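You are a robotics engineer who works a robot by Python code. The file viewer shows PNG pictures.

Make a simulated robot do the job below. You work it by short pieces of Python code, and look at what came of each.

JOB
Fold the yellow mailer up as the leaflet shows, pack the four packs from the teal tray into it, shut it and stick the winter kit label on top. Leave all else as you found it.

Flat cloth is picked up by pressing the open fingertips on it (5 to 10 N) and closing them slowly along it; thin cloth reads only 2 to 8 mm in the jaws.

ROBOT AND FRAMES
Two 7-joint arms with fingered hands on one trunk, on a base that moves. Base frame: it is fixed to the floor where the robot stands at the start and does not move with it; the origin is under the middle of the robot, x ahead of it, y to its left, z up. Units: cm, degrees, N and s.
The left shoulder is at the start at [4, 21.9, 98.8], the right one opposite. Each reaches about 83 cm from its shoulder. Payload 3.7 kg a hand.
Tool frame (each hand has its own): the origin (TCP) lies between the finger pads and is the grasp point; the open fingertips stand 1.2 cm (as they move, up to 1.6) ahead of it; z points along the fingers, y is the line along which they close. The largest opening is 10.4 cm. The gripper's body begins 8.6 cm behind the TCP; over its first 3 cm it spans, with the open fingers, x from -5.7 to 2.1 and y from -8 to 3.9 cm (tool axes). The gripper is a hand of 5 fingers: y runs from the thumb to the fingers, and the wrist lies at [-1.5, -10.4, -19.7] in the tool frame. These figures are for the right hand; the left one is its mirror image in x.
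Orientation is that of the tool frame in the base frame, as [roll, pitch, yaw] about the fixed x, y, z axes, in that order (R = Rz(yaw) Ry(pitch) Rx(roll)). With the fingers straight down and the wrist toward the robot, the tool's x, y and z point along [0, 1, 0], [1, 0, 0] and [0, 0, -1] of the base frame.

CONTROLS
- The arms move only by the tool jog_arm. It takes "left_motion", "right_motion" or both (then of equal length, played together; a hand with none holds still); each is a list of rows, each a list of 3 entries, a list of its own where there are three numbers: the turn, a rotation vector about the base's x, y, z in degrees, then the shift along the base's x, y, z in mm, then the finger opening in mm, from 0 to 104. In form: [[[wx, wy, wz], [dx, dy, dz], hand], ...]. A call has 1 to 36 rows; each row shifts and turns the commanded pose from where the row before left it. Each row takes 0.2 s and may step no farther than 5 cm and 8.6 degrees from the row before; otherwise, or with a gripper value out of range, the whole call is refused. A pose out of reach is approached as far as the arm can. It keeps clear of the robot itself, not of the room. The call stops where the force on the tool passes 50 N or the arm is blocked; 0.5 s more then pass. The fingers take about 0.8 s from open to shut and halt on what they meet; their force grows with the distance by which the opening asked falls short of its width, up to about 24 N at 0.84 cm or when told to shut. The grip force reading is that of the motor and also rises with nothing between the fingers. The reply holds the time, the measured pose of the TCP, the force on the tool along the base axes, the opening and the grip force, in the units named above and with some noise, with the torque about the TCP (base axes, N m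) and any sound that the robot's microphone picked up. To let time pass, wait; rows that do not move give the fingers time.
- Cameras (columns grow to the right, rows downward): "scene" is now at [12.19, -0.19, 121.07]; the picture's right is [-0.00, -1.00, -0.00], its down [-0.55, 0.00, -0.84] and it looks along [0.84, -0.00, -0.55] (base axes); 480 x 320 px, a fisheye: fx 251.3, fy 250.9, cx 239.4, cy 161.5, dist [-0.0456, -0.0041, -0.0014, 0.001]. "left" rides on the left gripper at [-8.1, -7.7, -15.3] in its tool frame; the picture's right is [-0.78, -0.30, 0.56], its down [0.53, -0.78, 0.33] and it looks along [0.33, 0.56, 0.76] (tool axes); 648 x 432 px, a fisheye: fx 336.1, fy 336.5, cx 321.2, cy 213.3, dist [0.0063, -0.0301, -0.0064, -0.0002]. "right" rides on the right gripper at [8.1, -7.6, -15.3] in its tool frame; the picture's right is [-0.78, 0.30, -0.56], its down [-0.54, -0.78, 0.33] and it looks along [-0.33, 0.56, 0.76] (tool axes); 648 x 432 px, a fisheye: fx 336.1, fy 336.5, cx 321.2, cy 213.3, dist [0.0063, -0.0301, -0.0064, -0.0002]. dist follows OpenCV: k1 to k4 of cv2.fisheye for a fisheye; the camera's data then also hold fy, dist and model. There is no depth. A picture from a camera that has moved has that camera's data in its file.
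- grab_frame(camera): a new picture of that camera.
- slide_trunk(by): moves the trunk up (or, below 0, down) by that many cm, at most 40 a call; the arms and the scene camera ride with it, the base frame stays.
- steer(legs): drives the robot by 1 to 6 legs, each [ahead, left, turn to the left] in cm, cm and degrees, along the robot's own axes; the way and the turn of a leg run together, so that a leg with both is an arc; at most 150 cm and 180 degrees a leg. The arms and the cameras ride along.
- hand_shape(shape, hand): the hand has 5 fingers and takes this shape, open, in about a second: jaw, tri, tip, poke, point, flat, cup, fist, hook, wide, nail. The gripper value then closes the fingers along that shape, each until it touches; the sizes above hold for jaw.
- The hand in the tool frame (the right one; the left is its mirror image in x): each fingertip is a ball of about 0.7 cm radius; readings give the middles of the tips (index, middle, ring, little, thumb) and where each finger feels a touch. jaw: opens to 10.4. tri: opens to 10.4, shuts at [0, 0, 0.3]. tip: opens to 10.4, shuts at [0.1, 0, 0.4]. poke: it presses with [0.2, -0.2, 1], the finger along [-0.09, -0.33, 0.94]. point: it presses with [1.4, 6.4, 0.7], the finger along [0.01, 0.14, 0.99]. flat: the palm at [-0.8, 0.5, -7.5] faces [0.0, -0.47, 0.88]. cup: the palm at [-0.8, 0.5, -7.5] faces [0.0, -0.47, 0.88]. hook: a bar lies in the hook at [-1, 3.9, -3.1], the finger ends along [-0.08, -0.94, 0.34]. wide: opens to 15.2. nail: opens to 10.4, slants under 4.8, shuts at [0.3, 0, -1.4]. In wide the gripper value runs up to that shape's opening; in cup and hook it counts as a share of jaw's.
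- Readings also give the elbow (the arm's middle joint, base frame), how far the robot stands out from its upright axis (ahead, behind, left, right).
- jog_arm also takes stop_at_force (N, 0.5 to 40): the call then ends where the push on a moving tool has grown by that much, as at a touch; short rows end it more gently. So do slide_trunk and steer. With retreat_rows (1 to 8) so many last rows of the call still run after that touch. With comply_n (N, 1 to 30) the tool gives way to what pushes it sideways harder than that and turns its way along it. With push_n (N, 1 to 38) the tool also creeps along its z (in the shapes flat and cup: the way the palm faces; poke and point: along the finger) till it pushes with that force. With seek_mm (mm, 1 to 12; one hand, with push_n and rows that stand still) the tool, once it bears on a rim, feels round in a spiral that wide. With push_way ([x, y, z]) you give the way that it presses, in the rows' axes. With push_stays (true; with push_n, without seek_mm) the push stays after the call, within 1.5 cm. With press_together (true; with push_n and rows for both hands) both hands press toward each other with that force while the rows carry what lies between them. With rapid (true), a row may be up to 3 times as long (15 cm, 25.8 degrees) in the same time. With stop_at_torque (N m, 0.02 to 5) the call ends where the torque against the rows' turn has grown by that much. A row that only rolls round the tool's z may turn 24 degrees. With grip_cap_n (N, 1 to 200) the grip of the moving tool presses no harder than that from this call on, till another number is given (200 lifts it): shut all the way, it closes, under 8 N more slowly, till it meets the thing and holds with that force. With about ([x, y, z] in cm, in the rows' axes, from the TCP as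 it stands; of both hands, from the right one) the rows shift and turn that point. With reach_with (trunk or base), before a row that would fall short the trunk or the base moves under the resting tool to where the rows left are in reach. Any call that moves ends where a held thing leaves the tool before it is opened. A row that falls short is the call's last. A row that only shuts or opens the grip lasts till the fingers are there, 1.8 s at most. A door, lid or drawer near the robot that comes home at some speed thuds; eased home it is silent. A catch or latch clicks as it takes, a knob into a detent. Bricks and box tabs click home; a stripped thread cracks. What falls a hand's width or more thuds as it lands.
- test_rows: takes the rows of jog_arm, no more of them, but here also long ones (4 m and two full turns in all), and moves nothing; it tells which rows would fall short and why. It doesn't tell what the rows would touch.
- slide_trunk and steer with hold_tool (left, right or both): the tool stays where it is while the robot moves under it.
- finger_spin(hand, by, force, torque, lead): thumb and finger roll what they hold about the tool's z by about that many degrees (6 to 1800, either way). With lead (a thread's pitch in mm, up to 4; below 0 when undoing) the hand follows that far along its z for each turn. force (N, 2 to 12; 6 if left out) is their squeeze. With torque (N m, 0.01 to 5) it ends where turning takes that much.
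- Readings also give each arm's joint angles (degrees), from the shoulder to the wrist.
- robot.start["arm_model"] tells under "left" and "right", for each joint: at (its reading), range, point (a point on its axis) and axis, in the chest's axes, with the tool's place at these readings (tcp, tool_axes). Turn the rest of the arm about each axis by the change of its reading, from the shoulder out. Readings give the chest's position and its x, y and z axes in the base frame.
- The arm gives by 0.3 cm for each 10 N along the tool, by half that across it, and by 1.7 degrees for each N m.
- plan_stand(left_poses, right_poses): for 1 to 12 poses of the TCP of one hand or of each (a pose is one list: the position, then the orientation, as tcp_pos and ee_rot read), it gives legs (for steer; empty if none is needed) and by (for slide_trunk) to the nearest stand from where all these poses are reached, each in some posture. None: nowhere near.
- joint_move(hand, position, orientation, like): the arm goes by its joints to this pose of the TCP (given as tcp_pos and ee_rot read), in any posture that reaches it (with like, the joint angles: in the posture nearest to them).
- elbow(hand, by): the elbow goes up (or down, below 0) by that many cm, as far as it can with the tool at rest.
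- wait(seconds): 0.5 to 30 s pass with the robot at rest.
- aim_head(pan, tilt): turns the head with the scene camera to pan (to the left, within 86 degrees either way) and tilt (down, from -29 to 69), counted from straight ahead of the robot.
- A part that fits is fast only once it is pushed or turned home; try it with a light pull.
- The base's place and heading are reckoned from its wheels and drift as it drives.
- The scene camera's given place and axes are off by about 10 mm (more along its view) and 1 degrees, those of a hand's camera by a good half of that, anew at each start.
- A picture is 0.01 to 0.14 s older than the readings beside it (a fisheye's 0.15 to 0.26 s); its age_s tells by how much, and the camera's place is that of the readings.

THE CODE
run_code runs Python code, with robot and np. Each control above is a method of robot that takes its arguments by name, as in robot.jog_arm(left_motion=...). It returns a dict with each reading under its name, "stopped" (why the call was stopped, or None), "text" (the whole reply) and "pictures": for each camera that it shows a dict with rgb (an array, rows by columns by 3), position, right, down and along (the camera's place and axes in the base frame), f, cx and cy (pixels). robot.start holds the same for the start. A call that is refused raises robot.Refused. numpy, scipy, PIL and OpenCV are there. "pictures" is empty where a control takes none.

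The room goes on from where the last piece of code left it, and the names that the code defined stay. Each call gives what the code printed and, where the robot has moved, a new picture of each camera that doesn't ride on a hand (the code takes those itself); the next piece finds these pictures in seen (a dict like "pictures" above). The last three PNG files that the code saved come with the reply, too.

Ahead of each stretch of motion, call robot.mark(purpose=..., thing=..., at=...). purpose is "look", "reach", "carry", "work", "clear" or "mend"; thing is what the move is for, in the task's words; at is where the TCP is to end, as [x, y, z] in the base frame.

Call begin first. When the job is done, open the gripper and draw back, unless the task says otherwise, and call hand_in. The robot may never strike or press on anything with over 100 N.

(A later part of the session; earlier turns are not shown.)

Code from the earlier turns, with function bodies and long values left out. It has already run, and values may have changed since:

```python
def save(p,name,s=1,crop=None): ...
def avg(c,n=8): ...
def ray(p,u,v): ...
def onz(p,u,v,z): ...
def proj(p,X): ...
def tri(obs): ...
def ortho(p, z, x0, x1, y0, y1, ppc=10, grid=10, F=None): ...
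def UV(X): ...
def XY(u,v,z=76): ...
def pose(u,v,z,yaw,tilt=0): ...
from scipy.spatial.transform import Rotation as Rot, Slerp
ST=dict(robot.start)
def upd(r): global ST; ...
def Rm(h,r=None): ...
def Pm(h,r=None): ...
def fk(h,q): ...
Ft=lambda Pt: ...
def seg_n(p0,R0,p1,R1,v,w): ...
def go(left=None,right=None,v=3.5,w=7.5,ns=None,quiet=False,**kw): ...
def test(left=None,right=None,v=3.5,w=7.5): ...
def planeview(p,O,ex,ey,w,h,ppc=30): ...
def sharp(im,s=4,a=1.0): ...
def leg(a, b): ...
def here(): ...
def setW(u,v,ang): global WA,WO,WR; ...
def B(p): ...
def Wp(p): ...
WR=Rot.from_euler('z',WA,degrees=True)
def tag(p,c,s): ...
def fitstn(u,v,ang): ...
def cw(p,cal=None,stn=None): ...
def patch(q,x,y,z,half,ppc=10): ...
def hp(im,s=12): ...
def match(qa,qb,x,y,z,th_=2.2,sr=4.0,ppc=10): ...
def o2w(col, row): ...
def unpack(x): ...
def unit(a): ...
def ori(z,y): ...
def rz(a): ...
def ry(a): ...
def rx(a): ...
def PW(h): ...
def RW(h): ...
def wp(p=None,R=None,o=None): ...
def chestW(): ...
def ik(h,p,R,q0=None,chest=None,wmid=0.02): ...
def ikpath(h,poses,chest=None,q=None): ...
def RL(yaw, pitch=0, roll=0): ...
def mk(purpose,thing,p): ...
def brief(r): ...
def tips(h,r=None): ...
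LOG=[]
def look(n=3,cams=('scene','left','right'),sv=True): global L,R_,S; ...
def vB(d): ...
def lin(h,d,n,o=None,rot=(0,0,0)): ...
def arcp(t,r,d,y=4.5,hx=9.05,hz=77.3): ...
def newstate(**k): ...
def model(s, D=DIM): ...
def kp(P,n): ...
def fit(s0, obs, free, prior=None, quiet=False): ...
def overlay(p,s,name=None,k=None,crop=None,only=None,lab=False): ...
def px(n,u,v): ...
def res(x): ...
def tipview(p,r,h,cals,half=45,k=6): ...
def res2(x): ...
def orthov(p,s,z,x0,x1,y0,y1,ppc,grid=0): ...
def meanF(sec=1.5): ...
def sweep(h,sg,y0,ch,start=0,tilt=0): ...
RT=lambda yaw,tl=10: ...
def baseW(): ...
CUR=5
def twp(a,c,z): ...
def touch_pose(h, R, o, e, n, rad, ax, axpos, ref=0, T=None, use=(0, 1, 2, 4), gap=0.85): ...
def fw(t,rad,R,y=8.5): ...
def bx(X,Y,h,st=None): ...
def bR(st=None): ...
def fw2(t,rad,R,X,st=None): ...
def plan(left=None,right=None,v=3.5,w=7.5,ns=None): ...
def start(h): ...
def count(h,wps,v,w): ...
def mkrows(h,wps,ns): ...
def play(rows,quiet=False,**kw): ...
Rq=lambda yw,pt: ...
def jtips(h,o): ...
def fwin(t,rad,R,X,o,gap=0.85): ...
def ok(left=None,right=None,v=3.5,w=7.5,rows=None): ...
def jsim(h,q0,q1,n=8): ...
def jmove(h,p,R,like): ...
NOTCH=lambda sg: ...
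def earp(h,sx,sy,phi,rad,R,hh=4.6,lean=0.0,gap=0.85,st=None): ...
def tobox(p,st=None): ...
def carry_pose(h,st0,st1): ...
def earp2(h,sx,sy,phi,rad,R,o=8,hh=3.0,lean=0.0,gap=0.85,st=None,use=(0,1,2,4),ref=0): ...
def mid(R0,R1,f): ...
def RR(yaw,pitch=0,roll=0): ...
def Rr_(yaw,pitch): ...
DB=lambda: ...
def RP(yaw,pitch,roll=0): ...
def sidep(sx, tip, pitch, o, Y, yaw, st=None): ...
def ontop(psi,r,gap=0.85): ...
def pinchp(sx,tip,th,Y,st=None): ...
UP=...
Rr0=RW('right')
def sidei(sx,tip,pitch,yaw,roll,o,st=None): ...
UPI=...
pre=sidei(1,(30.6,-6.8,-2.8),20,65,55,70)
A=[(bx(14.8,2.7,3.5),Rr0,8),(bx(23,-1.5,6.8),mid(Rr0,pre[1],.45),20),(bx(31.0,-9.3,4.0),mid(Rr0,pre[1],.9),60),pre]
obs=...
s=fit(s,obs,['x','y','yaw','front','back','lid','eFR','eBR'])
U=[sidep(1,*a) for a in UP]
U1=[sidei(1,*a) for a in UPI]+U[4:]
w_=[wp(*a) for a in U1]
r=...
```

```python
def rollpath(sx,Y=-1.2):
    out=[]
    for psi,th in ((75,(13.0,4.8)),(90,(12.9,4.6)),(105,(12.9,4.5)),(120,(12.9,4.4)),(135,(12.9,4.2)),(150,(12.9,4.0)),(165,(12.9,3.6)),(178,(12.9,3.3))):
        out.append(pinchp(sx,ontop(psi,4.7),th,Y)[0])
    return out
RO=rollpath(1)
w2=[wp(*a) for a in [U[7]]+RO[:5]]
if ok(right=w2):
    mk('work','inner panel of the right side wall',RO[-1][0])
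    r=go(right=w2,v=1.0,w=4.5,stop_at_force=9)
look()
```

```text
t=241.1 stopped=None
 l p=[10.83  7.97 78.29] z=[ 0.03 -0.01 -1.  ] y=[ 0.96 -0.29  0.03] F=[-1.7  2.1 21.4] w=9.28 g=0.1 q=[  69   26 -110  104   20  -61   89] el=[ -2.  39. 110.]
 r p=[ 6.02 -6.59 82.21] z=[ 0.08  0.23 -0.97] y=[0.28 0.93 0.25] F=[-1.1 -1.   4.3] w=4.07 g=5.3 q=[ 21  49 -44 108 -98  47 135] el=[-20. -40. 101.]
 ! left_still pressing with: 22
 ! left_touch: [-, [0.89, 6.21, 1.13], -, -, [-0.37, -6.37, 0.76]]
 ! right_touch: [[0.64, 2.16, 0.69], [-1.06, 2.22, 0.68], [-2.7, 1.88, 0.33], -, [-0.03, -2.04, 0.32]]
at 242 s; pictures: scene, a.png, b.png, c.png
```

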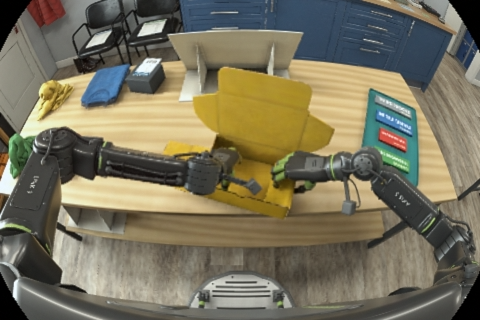

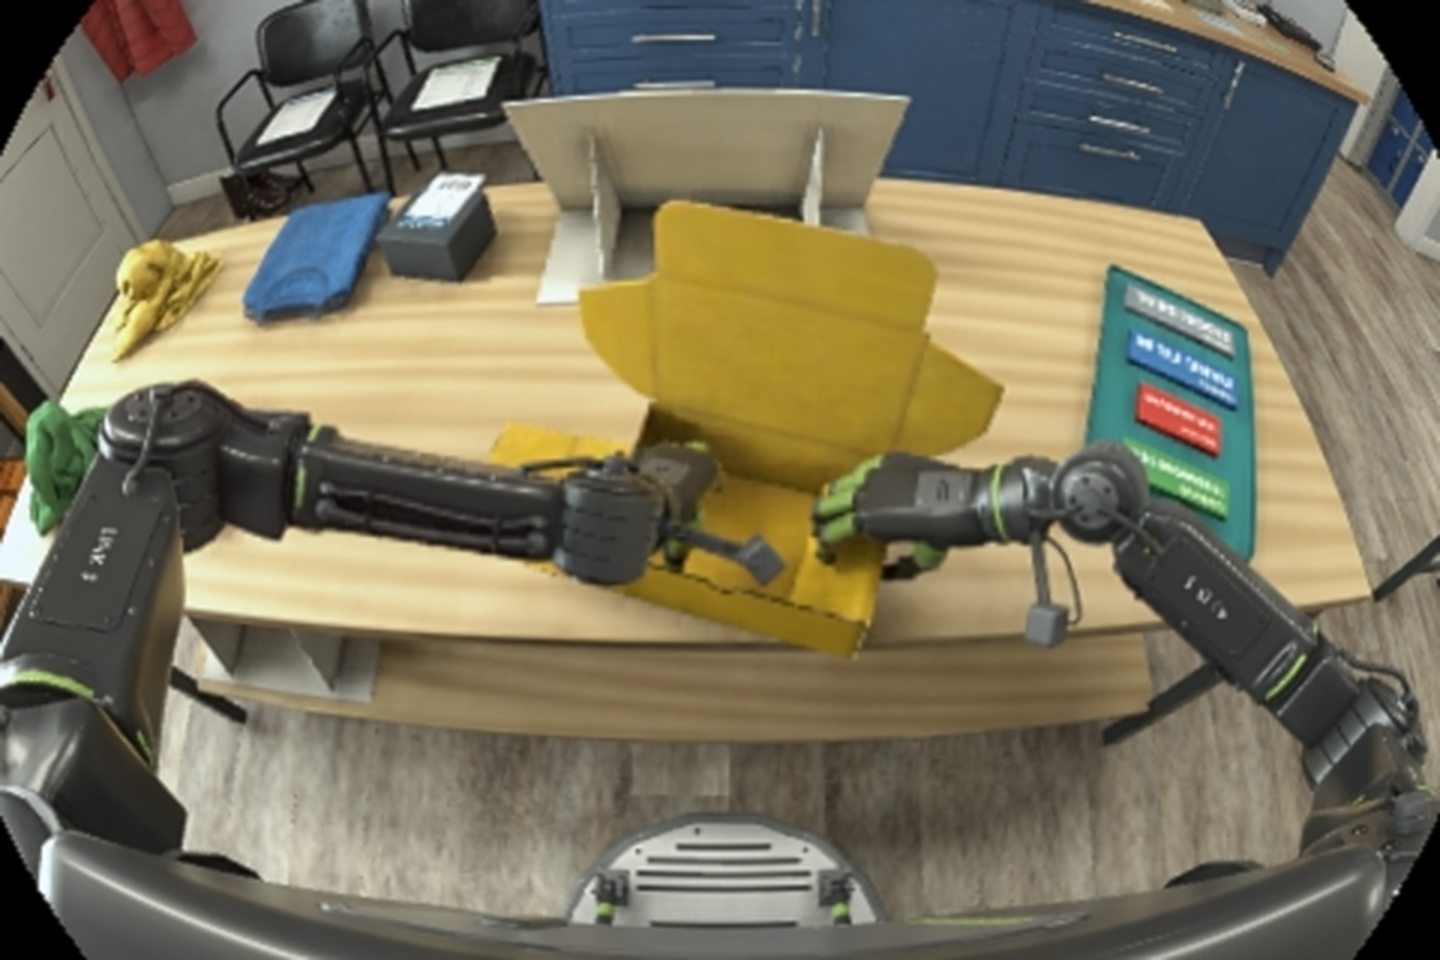

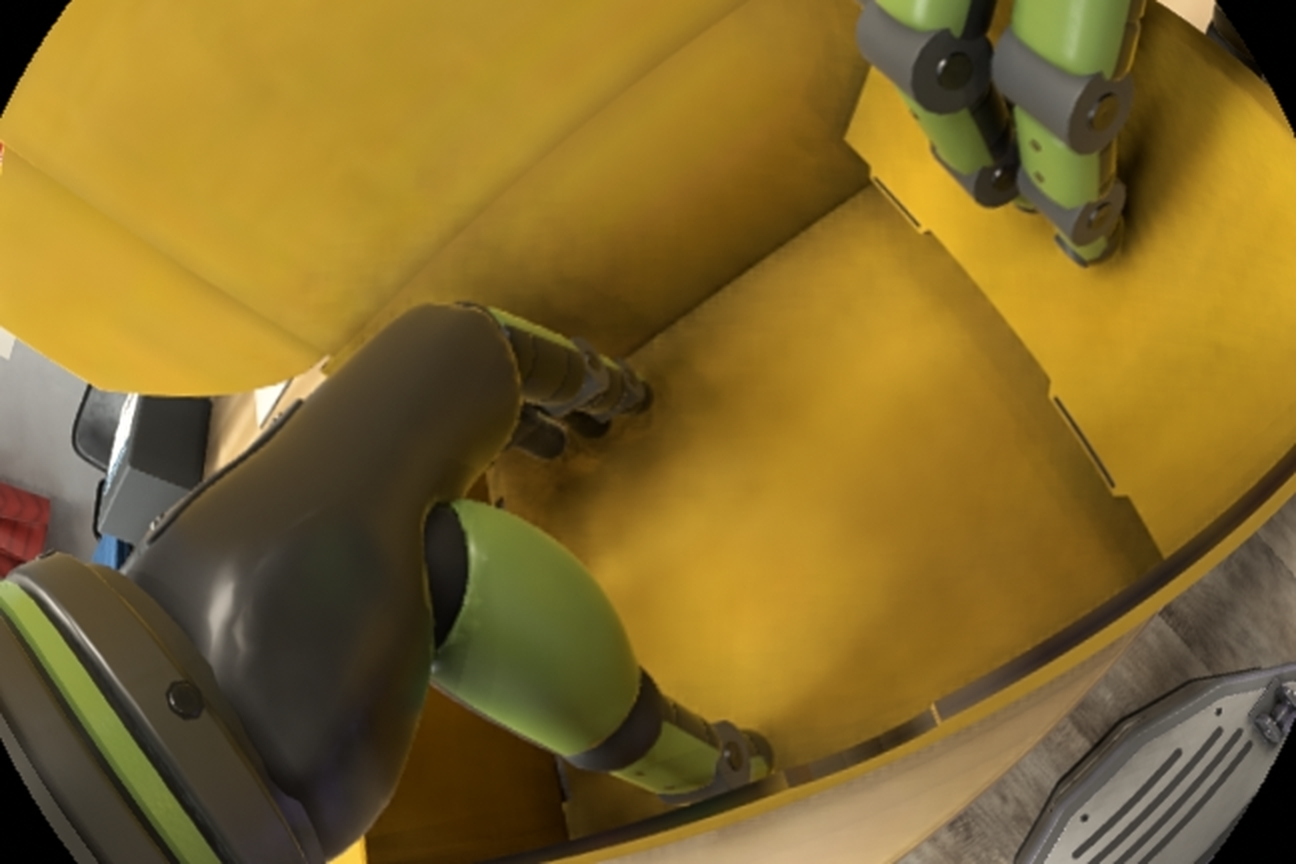

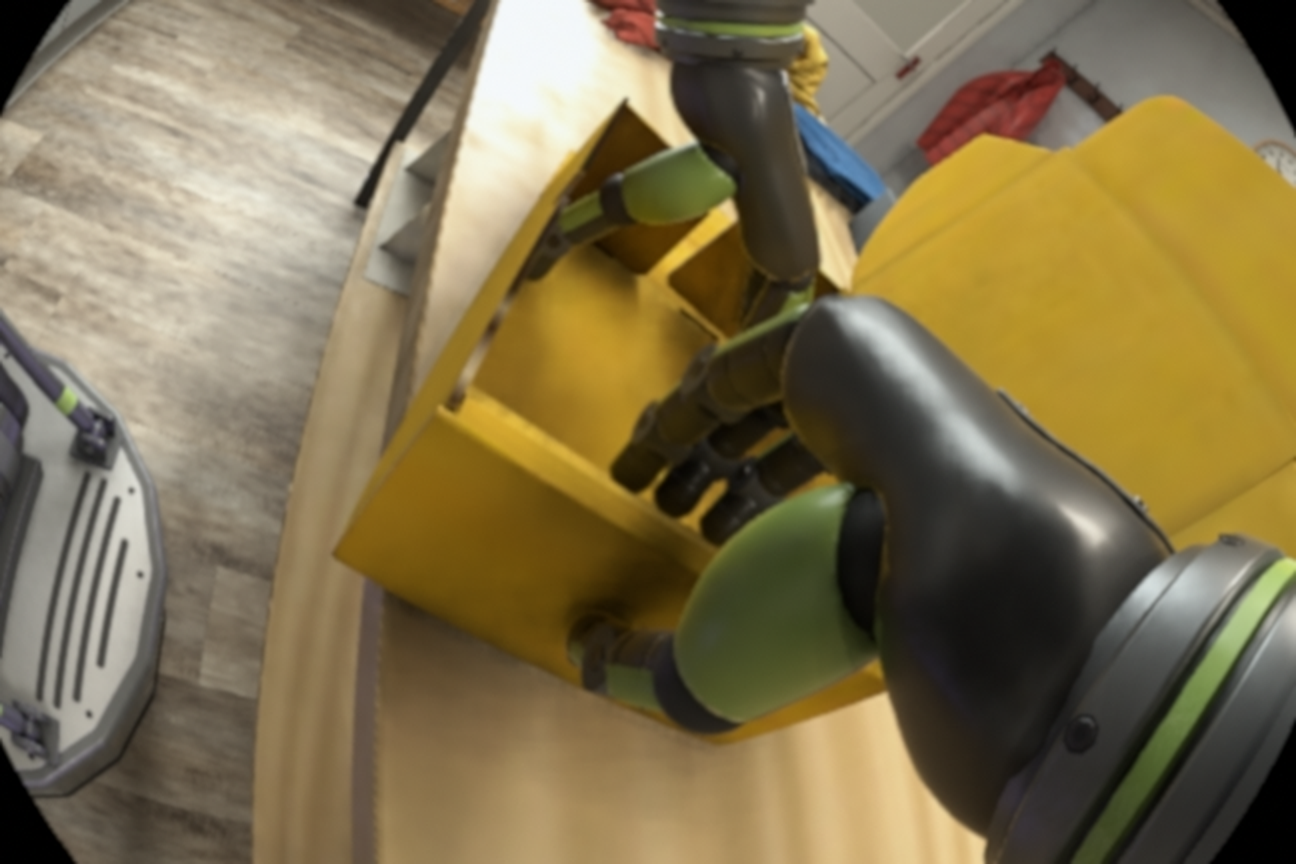

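```python
w3=[wp(*a) for a in RO[5:]]+[wp(RO[-1][0],RO[-1][1],0)]
if ok(right=w3):
    r=go(right=w3,ns=[3,3,3,1],stop_at_force=14,grip_cap_n=200)
look()
```

```text
t=246.3 stopped=None
 l p=[10.83  7.99 78.32] z=[ 0.03 -0.01 -1.  ] y=[ 0.96 -0.29  0.03] F=[-1.9  3.2 21.4] w=9.31 g=0.0 q=[  69   26 -110  104   20  -61   89] el=[ -2.  39. 110.]
 r p=[ 5.66 -7.56 81.01] z=[ 0.02  0.04 -1.  ] y=[0.28 0.96 0.05] F=[1.  1.3 9.4] w=2.23 g=21.4 q=[  26   47  -48  109 -110   56  147] el=[-18. -39. 101.]
 ! left_still pressing with: 22
 ! left_touch: [-, [0.96, 6.18, 1.16], -, -, [-0.41, -6.41, 0.75]]
 ! right_touch: [[0.62, 1.27, 0.35], [-1.11, 1.32, 0.34], [-2.65, 1.16, 0.07], -, [0.0, -1.02, 0.22]]
at 247 s; pictures: scene, a.png, b.png, c.png
```

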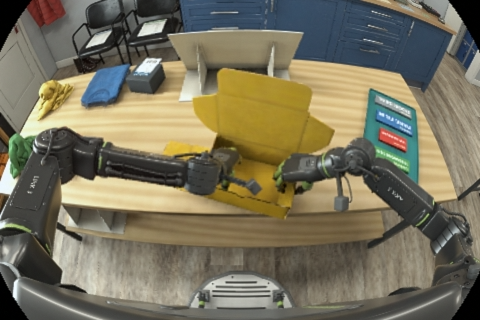

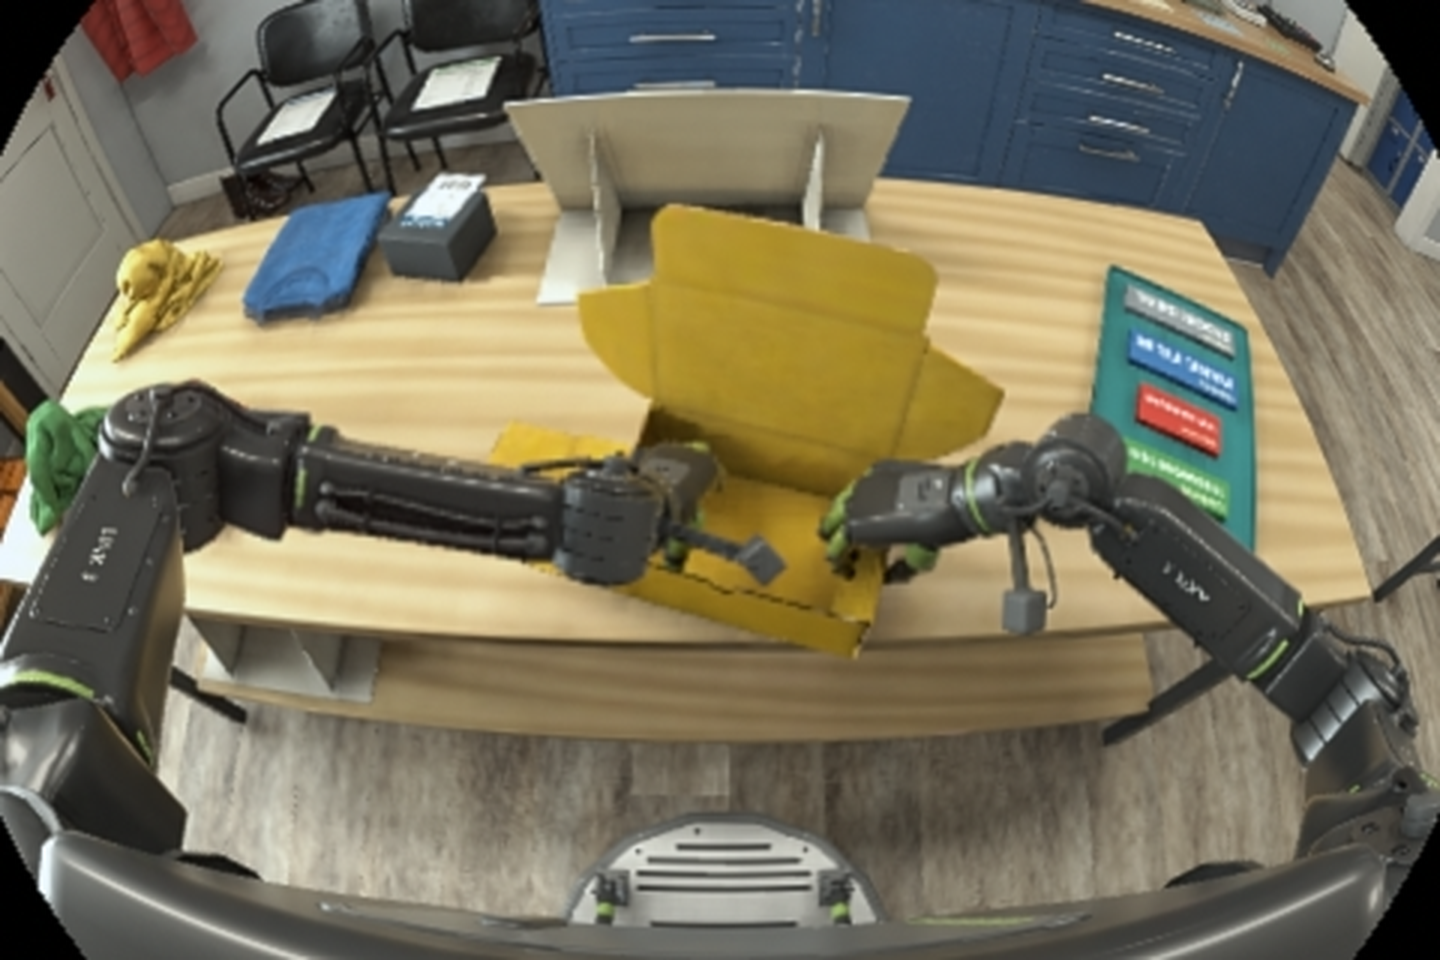

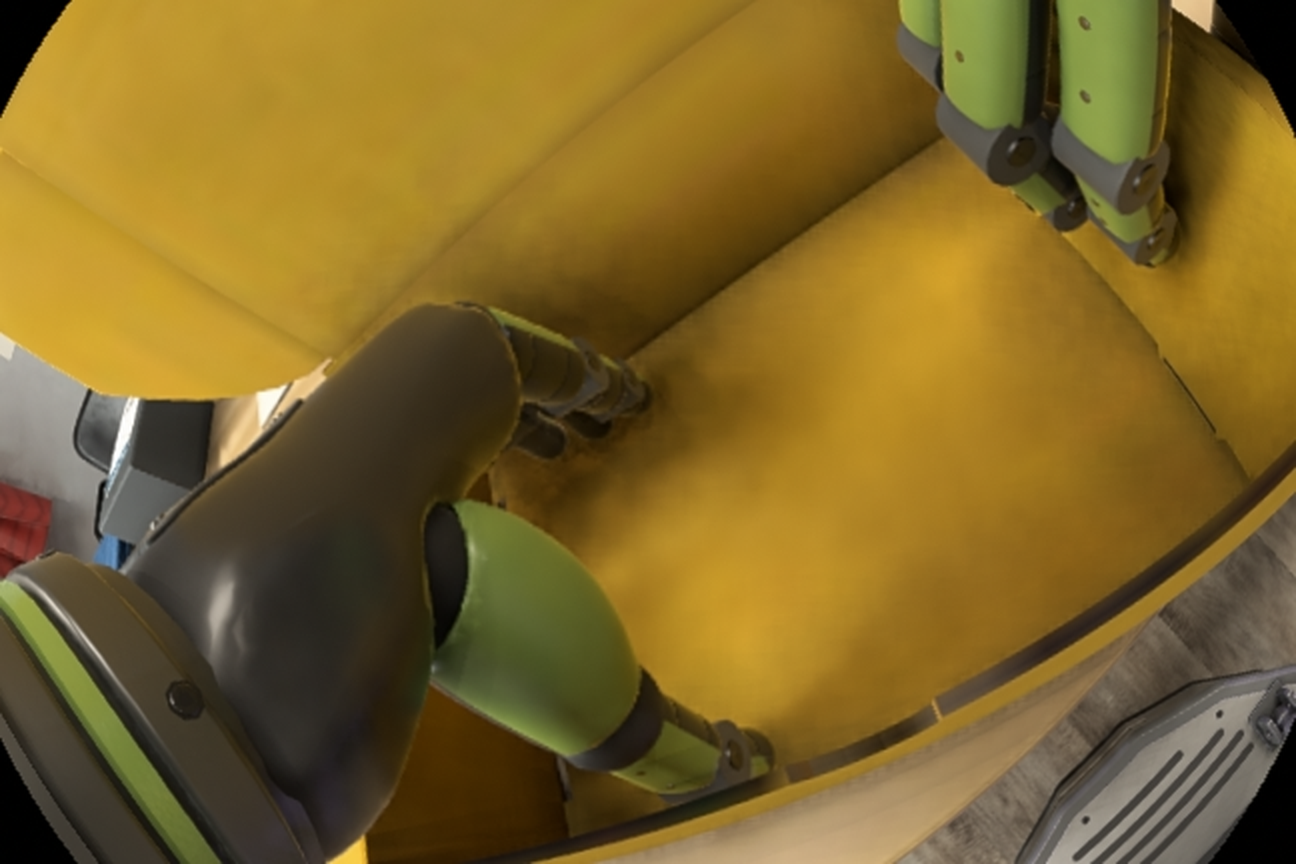

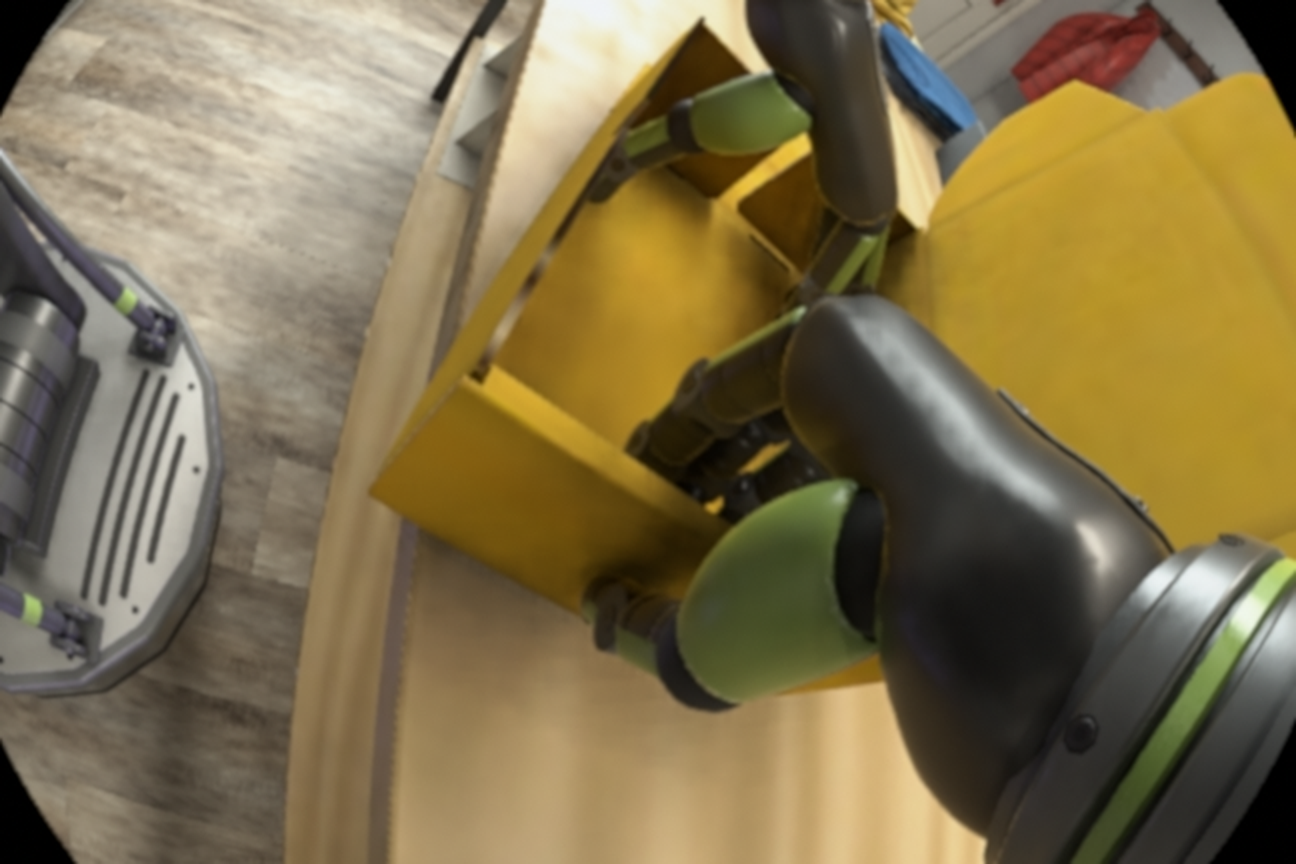

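```python
p0,R0=start('right'); print(tobox(Wp(p0)),tobox(tips('right')).round(2))
Yb=rz(s['yaw']).apply([0,1,0])
Rn=Rot.from_rotvec(np.radians(6)*Yb)*(WR.inv()*R0)
print((rz(s['yaw']).inv()*Rn).as_matrix().round(2))
pn=Wp(p0)+[0,0,.5]
r=go(right=[wp(pn,Rn,0),wp(pn,Rn,0)],ns=[3,3])
look()
```

```text
[11.68583686 -1.2         3.59738311] [[ 9.54 -1.61  3.65]
 [ 9.47  0.09  3.57]
 [ 9.48  1.64  3.93]
 [ 9.74  3.26  5.21]
 [12.77 -0.99  3.58]]
[[-0.   -0.99 -0.14]
 [-1.    0.   -0.  ]
 [ 0.    0.14 -0.99]]
t=250.3 stopped=None
 l p=[10.9   7.99 78.27] z=[ 0.03 -0.01 -1.  ] y=[ 0.96 -0.29  0.03] F=[-1.1  1.2 20.7] w=9.32 g=0.1 q=[  69   26 -110  104   20  -61   89] el=[ -2.  39. 110.]
 r p=[ 5.53 -7.68 81.2 ] z=[ 0.04  0.13 -0.99] y=[0.28 0.95 0.14] F=[2.4 2.9 1. ] w=1.8 g=23.8 q=[  23   49  -46  108 -104   51  140] el=[-19. -40. 101.]
 ! left_mean force: [1.35, -0.68, 20.91]
 ! left_still pressing with: 22
 ! left_touch: [-, [0.96, 6.11, 1.1], -, -, [-0.41, -6.52, 0.82]]
 ! right_mean force: [0.49, -3.07, -0.06]
 ! right_touch: [[0.68, 0.95, 0.37], [-0.93, 0.97, 0.29], [-2.59, 0.98, 0.02], [-4.18, 0.82, -1.2], [0.06, -0.83, 0.22]]
at 251 s; pictures: scene, a.png, b.png, c.png
```

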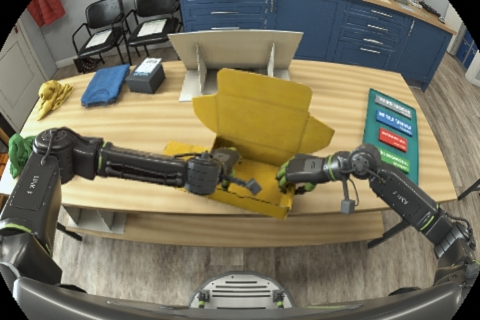

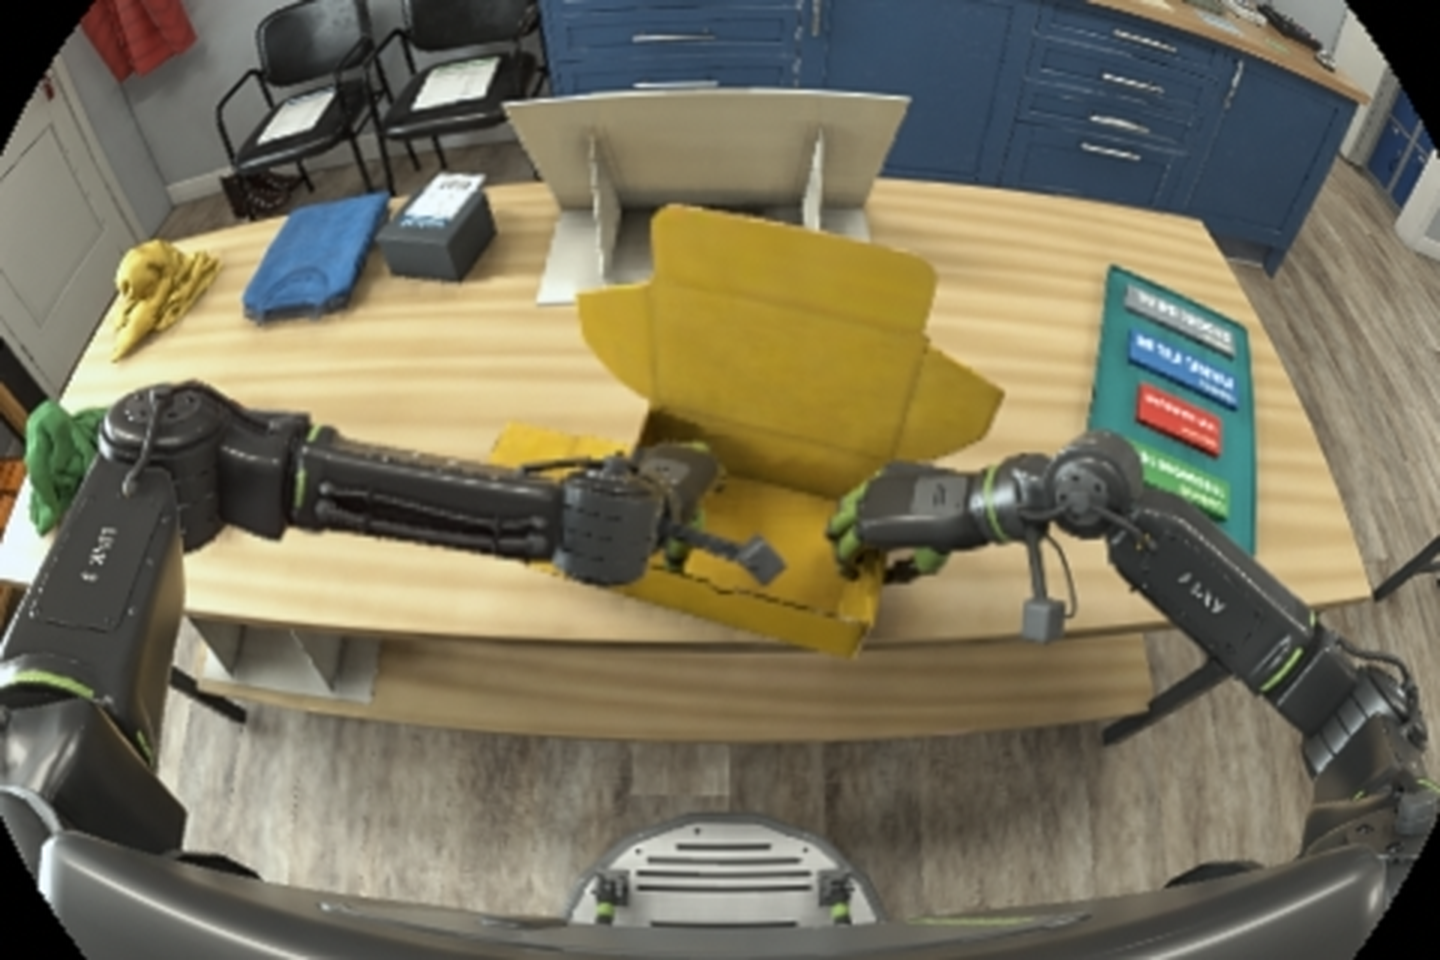

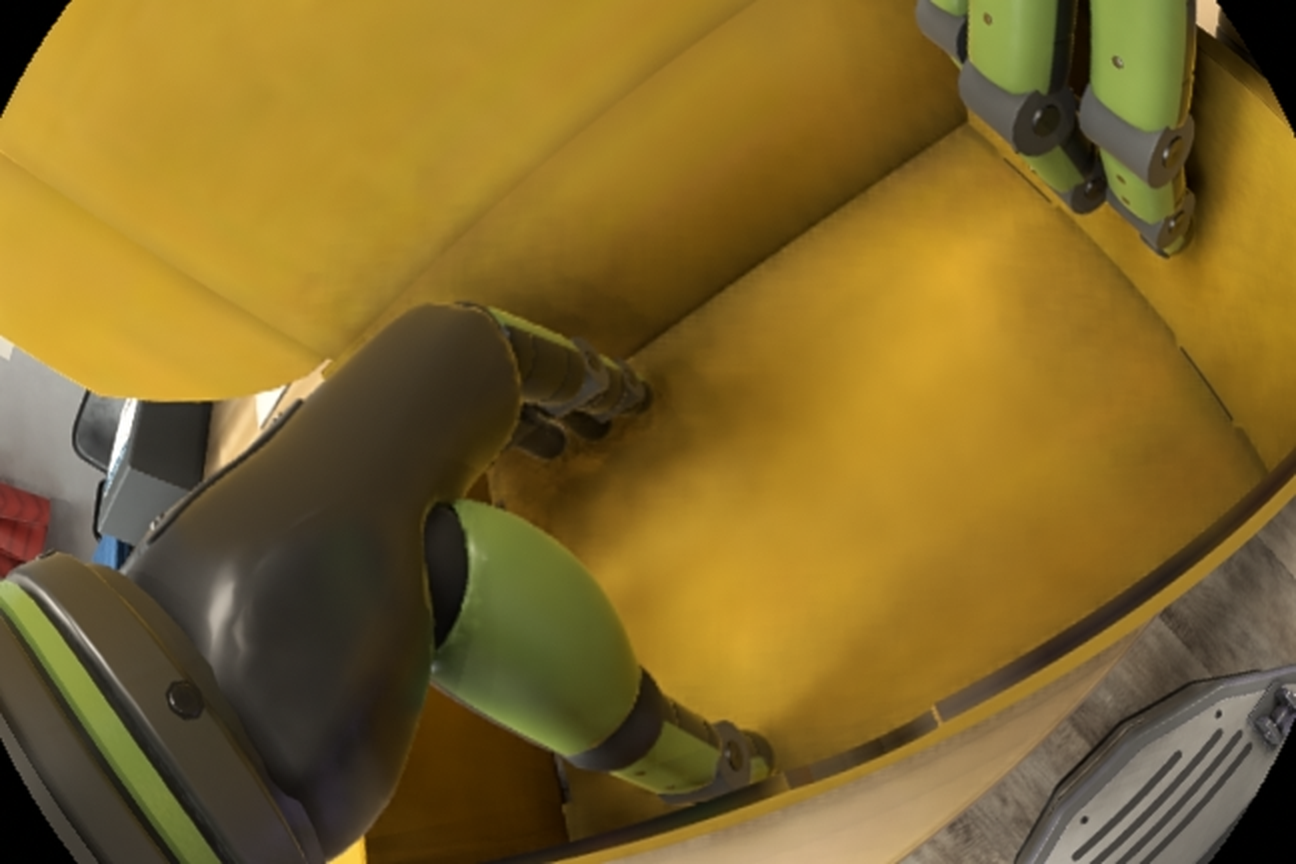

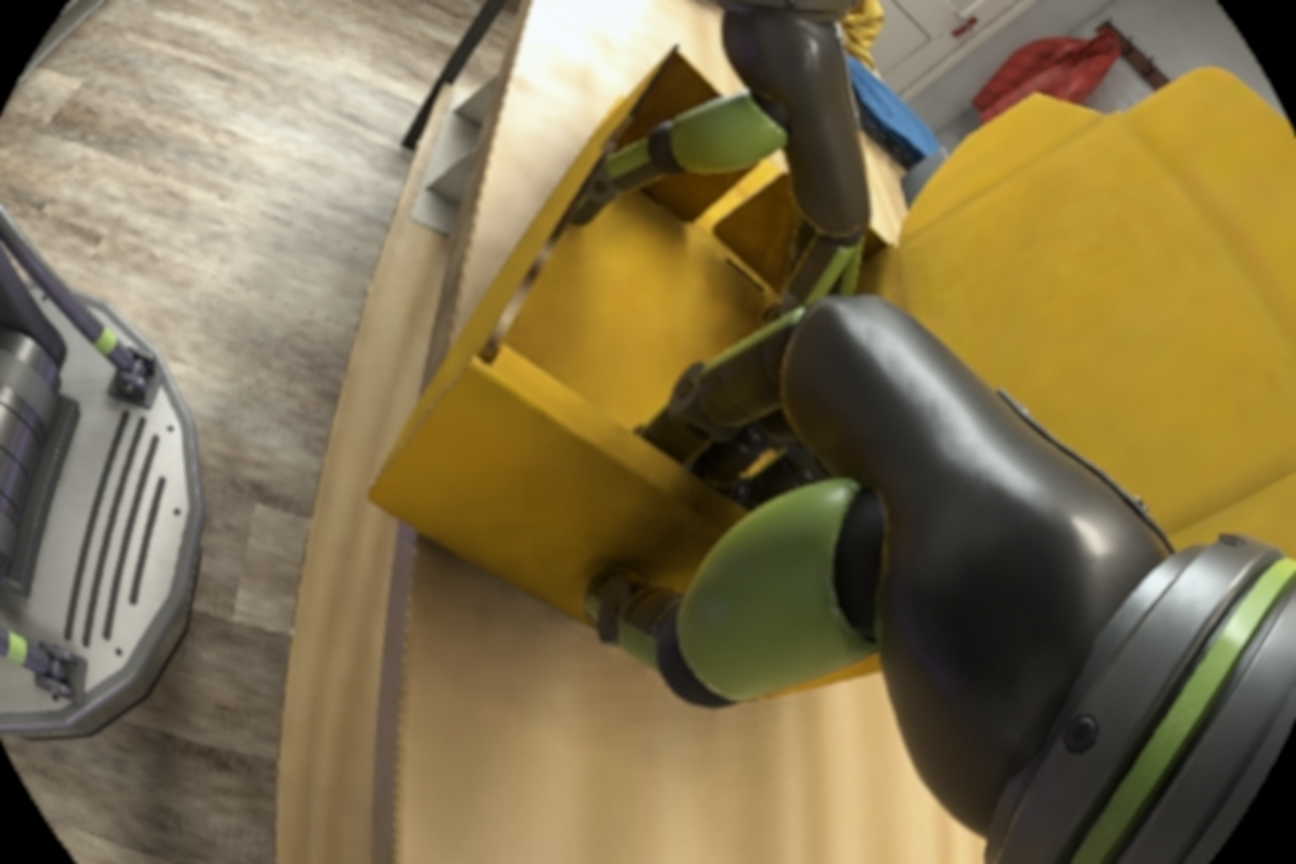

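```python
L8=tag(avg('left',8),'left',CUR); L8['st']=ST
save(L8,'b.png',6,(470,40,648,260))
obs=[(L,('siR',1),1268,472),(L,('siR',2),967,122),(R_,('soR',1),472,358),(R_,('soR',0),369,494),(R_,('front',1),675,47),(S,('dL',5),577,296),(S,('dR',5),1003,393),(S,('siL',2),510,423)]
s2=dict(s); s2.update(soR=89,stR=80,siR=85)
s2=fit(s2,obs,['x','y','yaw','soR','stR','siR','back'],prior={'x':.3,'y':.3,'yaw':.5,'stR':10})
overlay(L8,s2,'a.png')
save(LOG[-8],'c.png',6,(400,40,648,290))
```

```text
{'x': 9.9, 'y': 2.8, 'yaw': -106.6, 'soR': 89.4, 'stR': 82.5, 'siR': 82.9, 'back': 86.3}
res [0.6 0.5 0.2 0.1 1.6 1.1 0.9 1. ]
at 253 s; pictures: b.png, a.png, c.png
```

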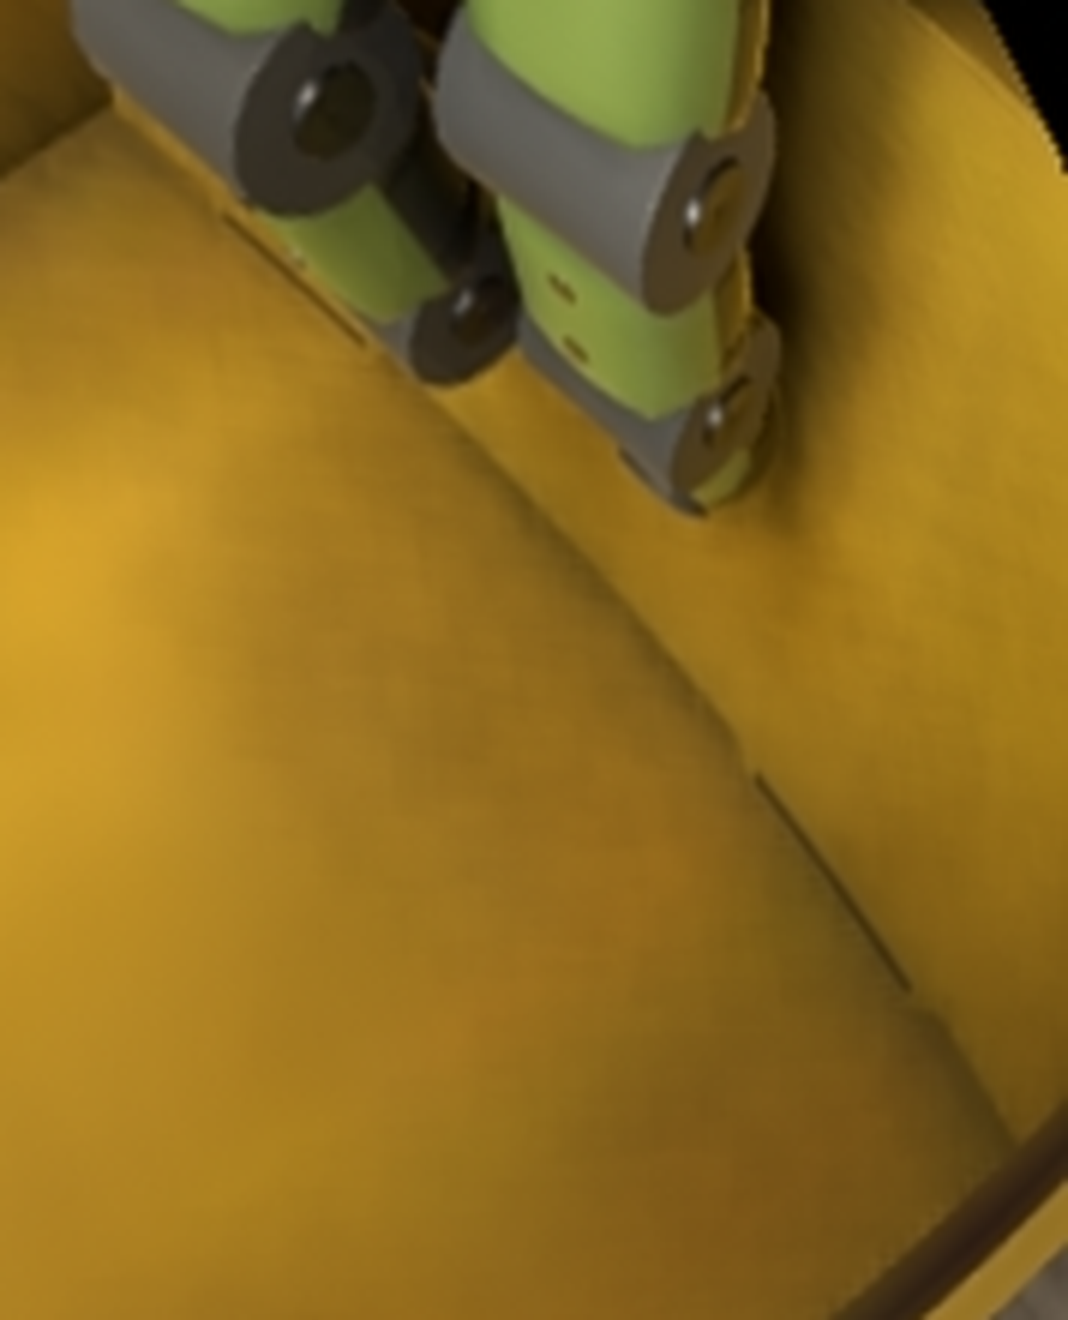

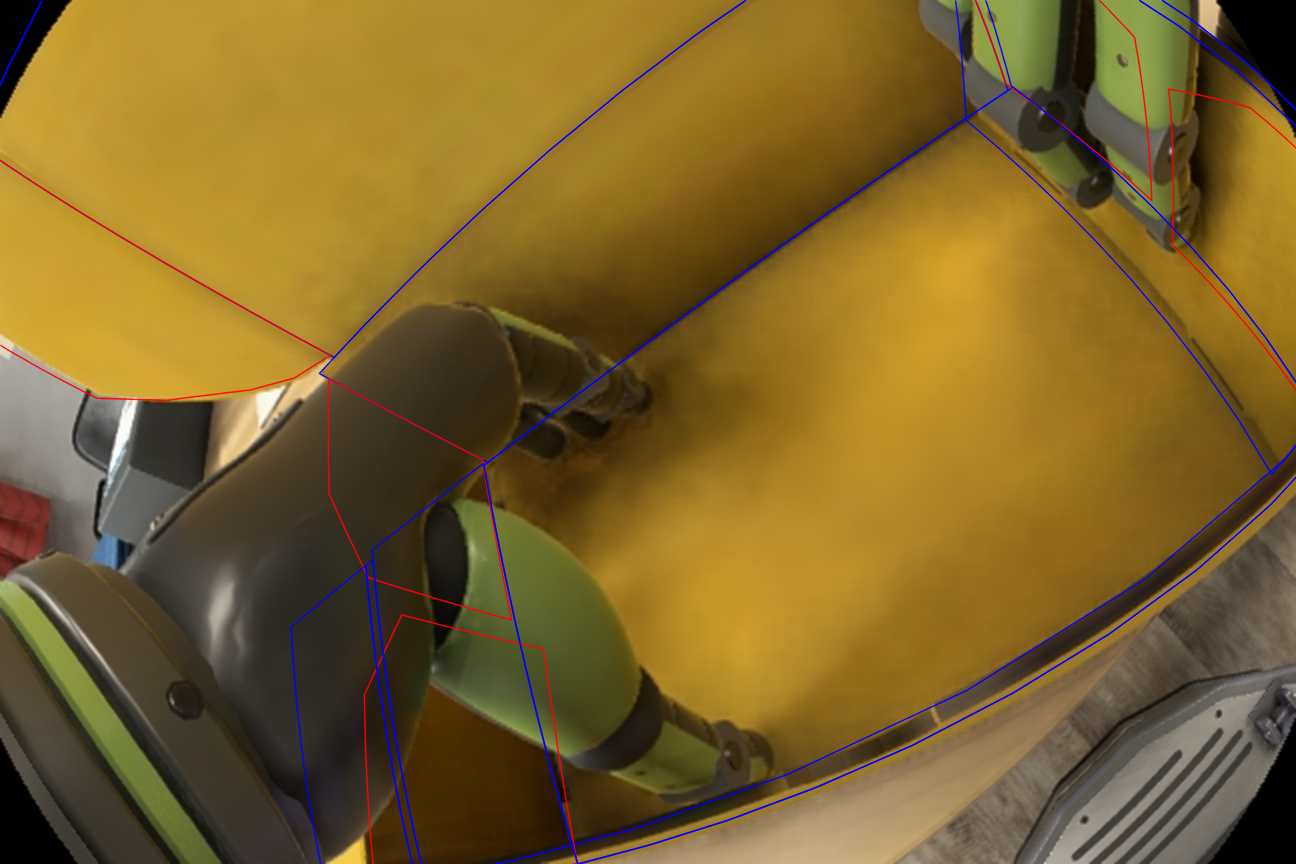

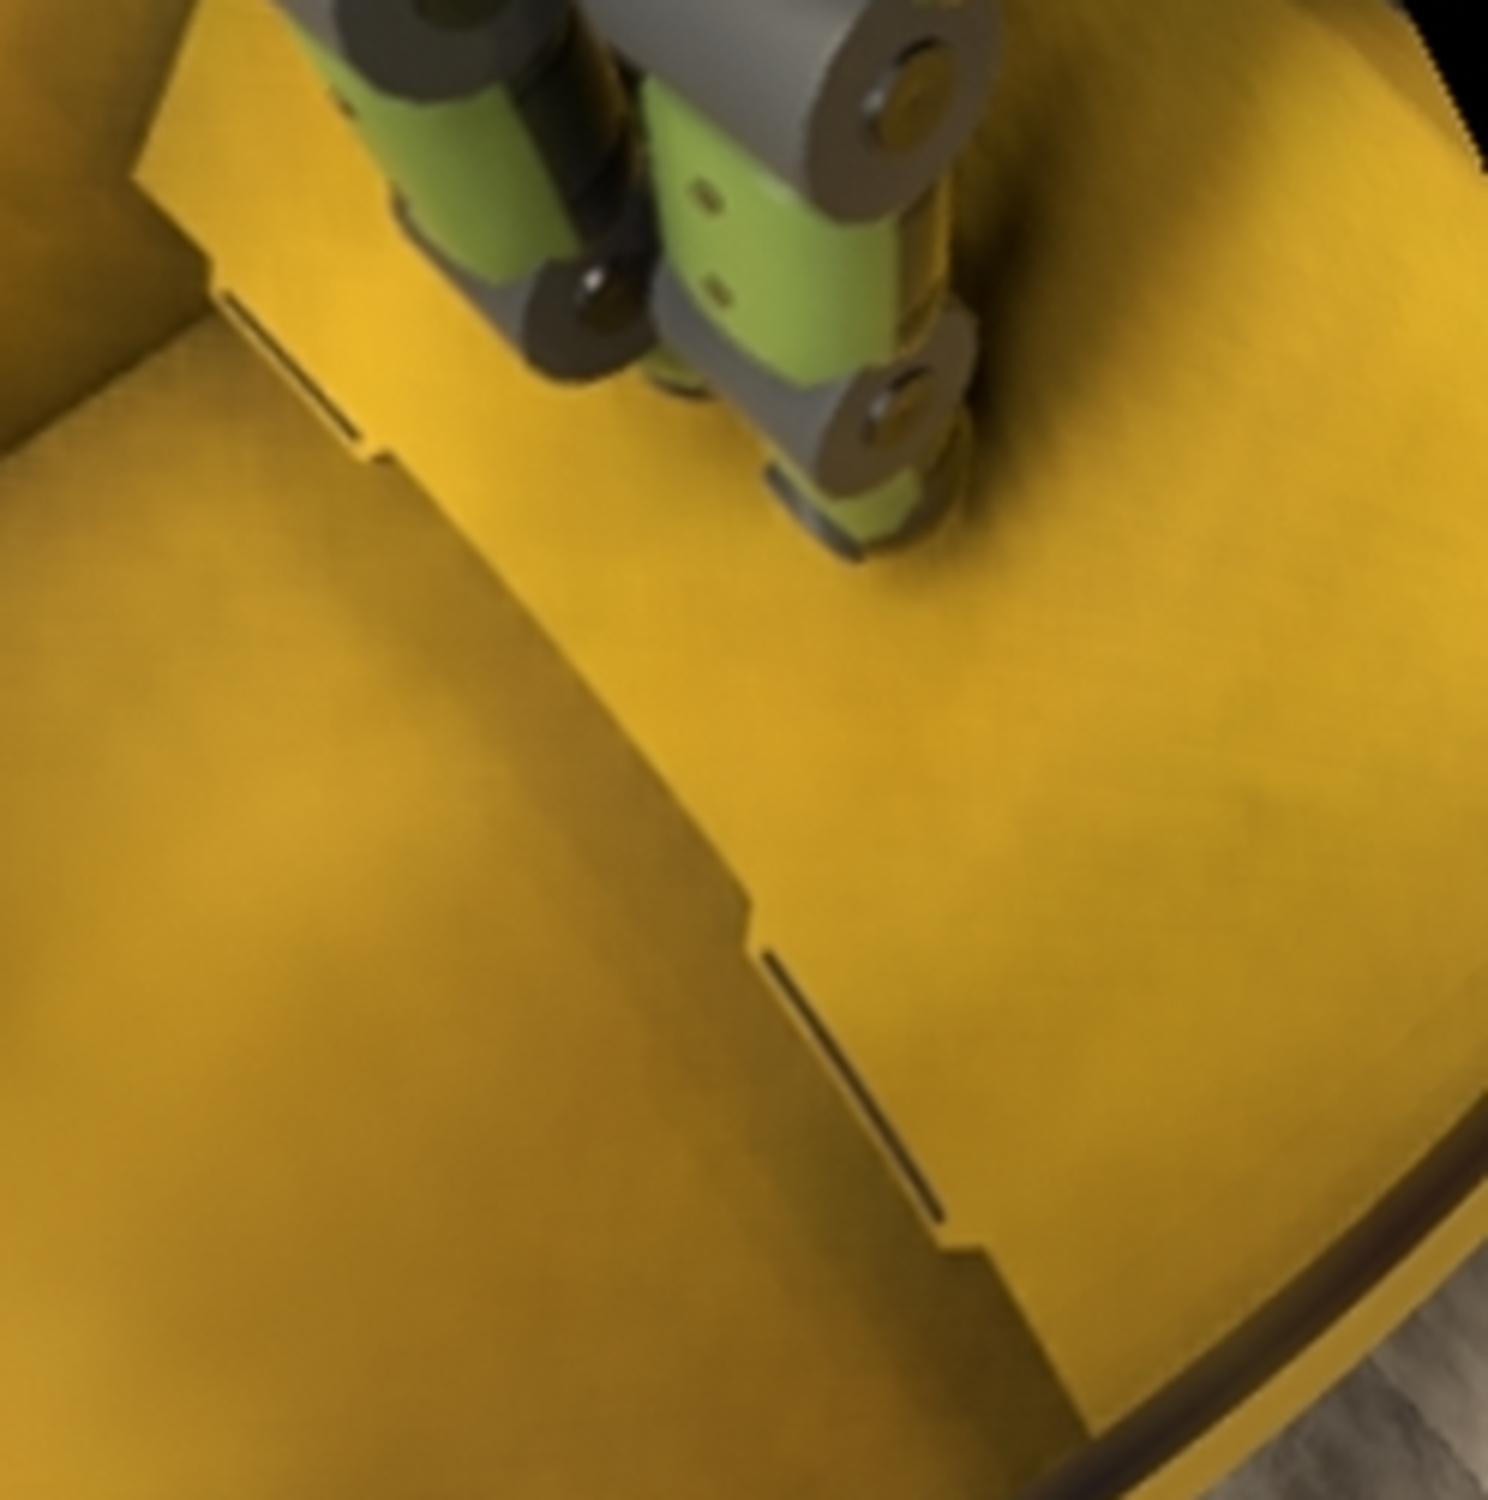

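```python
s.update(x=s2['x'],y=s2['y'],yaw=s2['yaw'])
a1=pinchp(1,(8.9,3.6),(13.0,3.7),-1.2); a2=pinchp(1,(8.55,1.75),(13.0,2.2),-1.2); a3=pinchp(1,(10.3,1.75),(12.85,2.05),-1.2)
for a in (a1,a2,a3): print(round(a[1]),round(a[2]),tobox(a[0][0]).round(2))
w4=[wp(*a1[0]),wp(*a2[0])]; w5=[wp(a3[0][0],a3[0][1],8),wp(a3[0][0],a3[0][1],0)]
if ok(right=w4+w5):
    mk('work','inner panel of the right side wall',a3[0][0])
    r=go(right=w4,ns=[2,3])
    if not r['stopped']: r=go(right=w5,ns=[3,4])
look()
```

```text
89 27 [10.94 -1.2   4.  ]
93 30 [10.73 -1.2   2.32]
92 11 [11.54 -1.2   2.25]
t=257.6 stopped=None
 l p=[10.9   7.98 78.25] z=[ 0.03 -0.01 -1.  ] y=[ 0.96 -0.29  0.03] F=[-1.1  1.4 21.3] w=9.22 g=0.0 q=[  69   26 -110  104   20  -61   89] el=[ -2.  39. 110.]
 r p=[ 5.76 -7.   79.42] z=[-0.   -0.05 -1.  ] y=[ 0.28  0.96 -0.05] F=[-0.2  0.4  0.5] w=3.2 g=0.0 q=[  29   43  -51  107 -116   61  151] el=[-16. -37. 100.]
 ! left_still pressing with: 22
 ! left_touch: [-, [0.96, 6.17, 1.09], -, -, [-0.39, -6.51, 0.84]]
t=260.7 stopped=None
 l p=[10.86  7.99 78.29] z=[ 0.03 -0.01 -1.  ] y=[ 0.96 -0.28  0.03] F=[-1.8  1.  22.9] w=9.3 g=0.0 q=[  69   26 -110  104   20  -61   89] el=[ -3.  39. 109.]
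 r p=[ 5.24 -7.95 79.12] z=[-0.02 -0.04 -1.  ] y=[ 0.28  0.96 -0.05] F=[-1.2 -0.3  0.1] w=0.66 g=24.4 q=[  28   45  -50  107 -114   60  149] el=[-17. -38. 101.]
 ! left_mean force: [2.87, -0.14, 21.76]
 ! left_still pressing with: 22
 ! left_touch: [-, [1.01, 6.15, 1.23], -, -, [-0.37, -6.33, 0.8]]
 ! right_mean force: [0.52, 0.11, -0.04]
 ! right_touch: [[0.36, 0.56, 0.32], [-1.06, 0.59, 0.41], [-2.72, 0.33, -0.02], [-4.27, 0.32, -1.21], [0.02, -0.51, 0.23]]
at 261 s; pictures: scene, a.png, b.png, c.png
```

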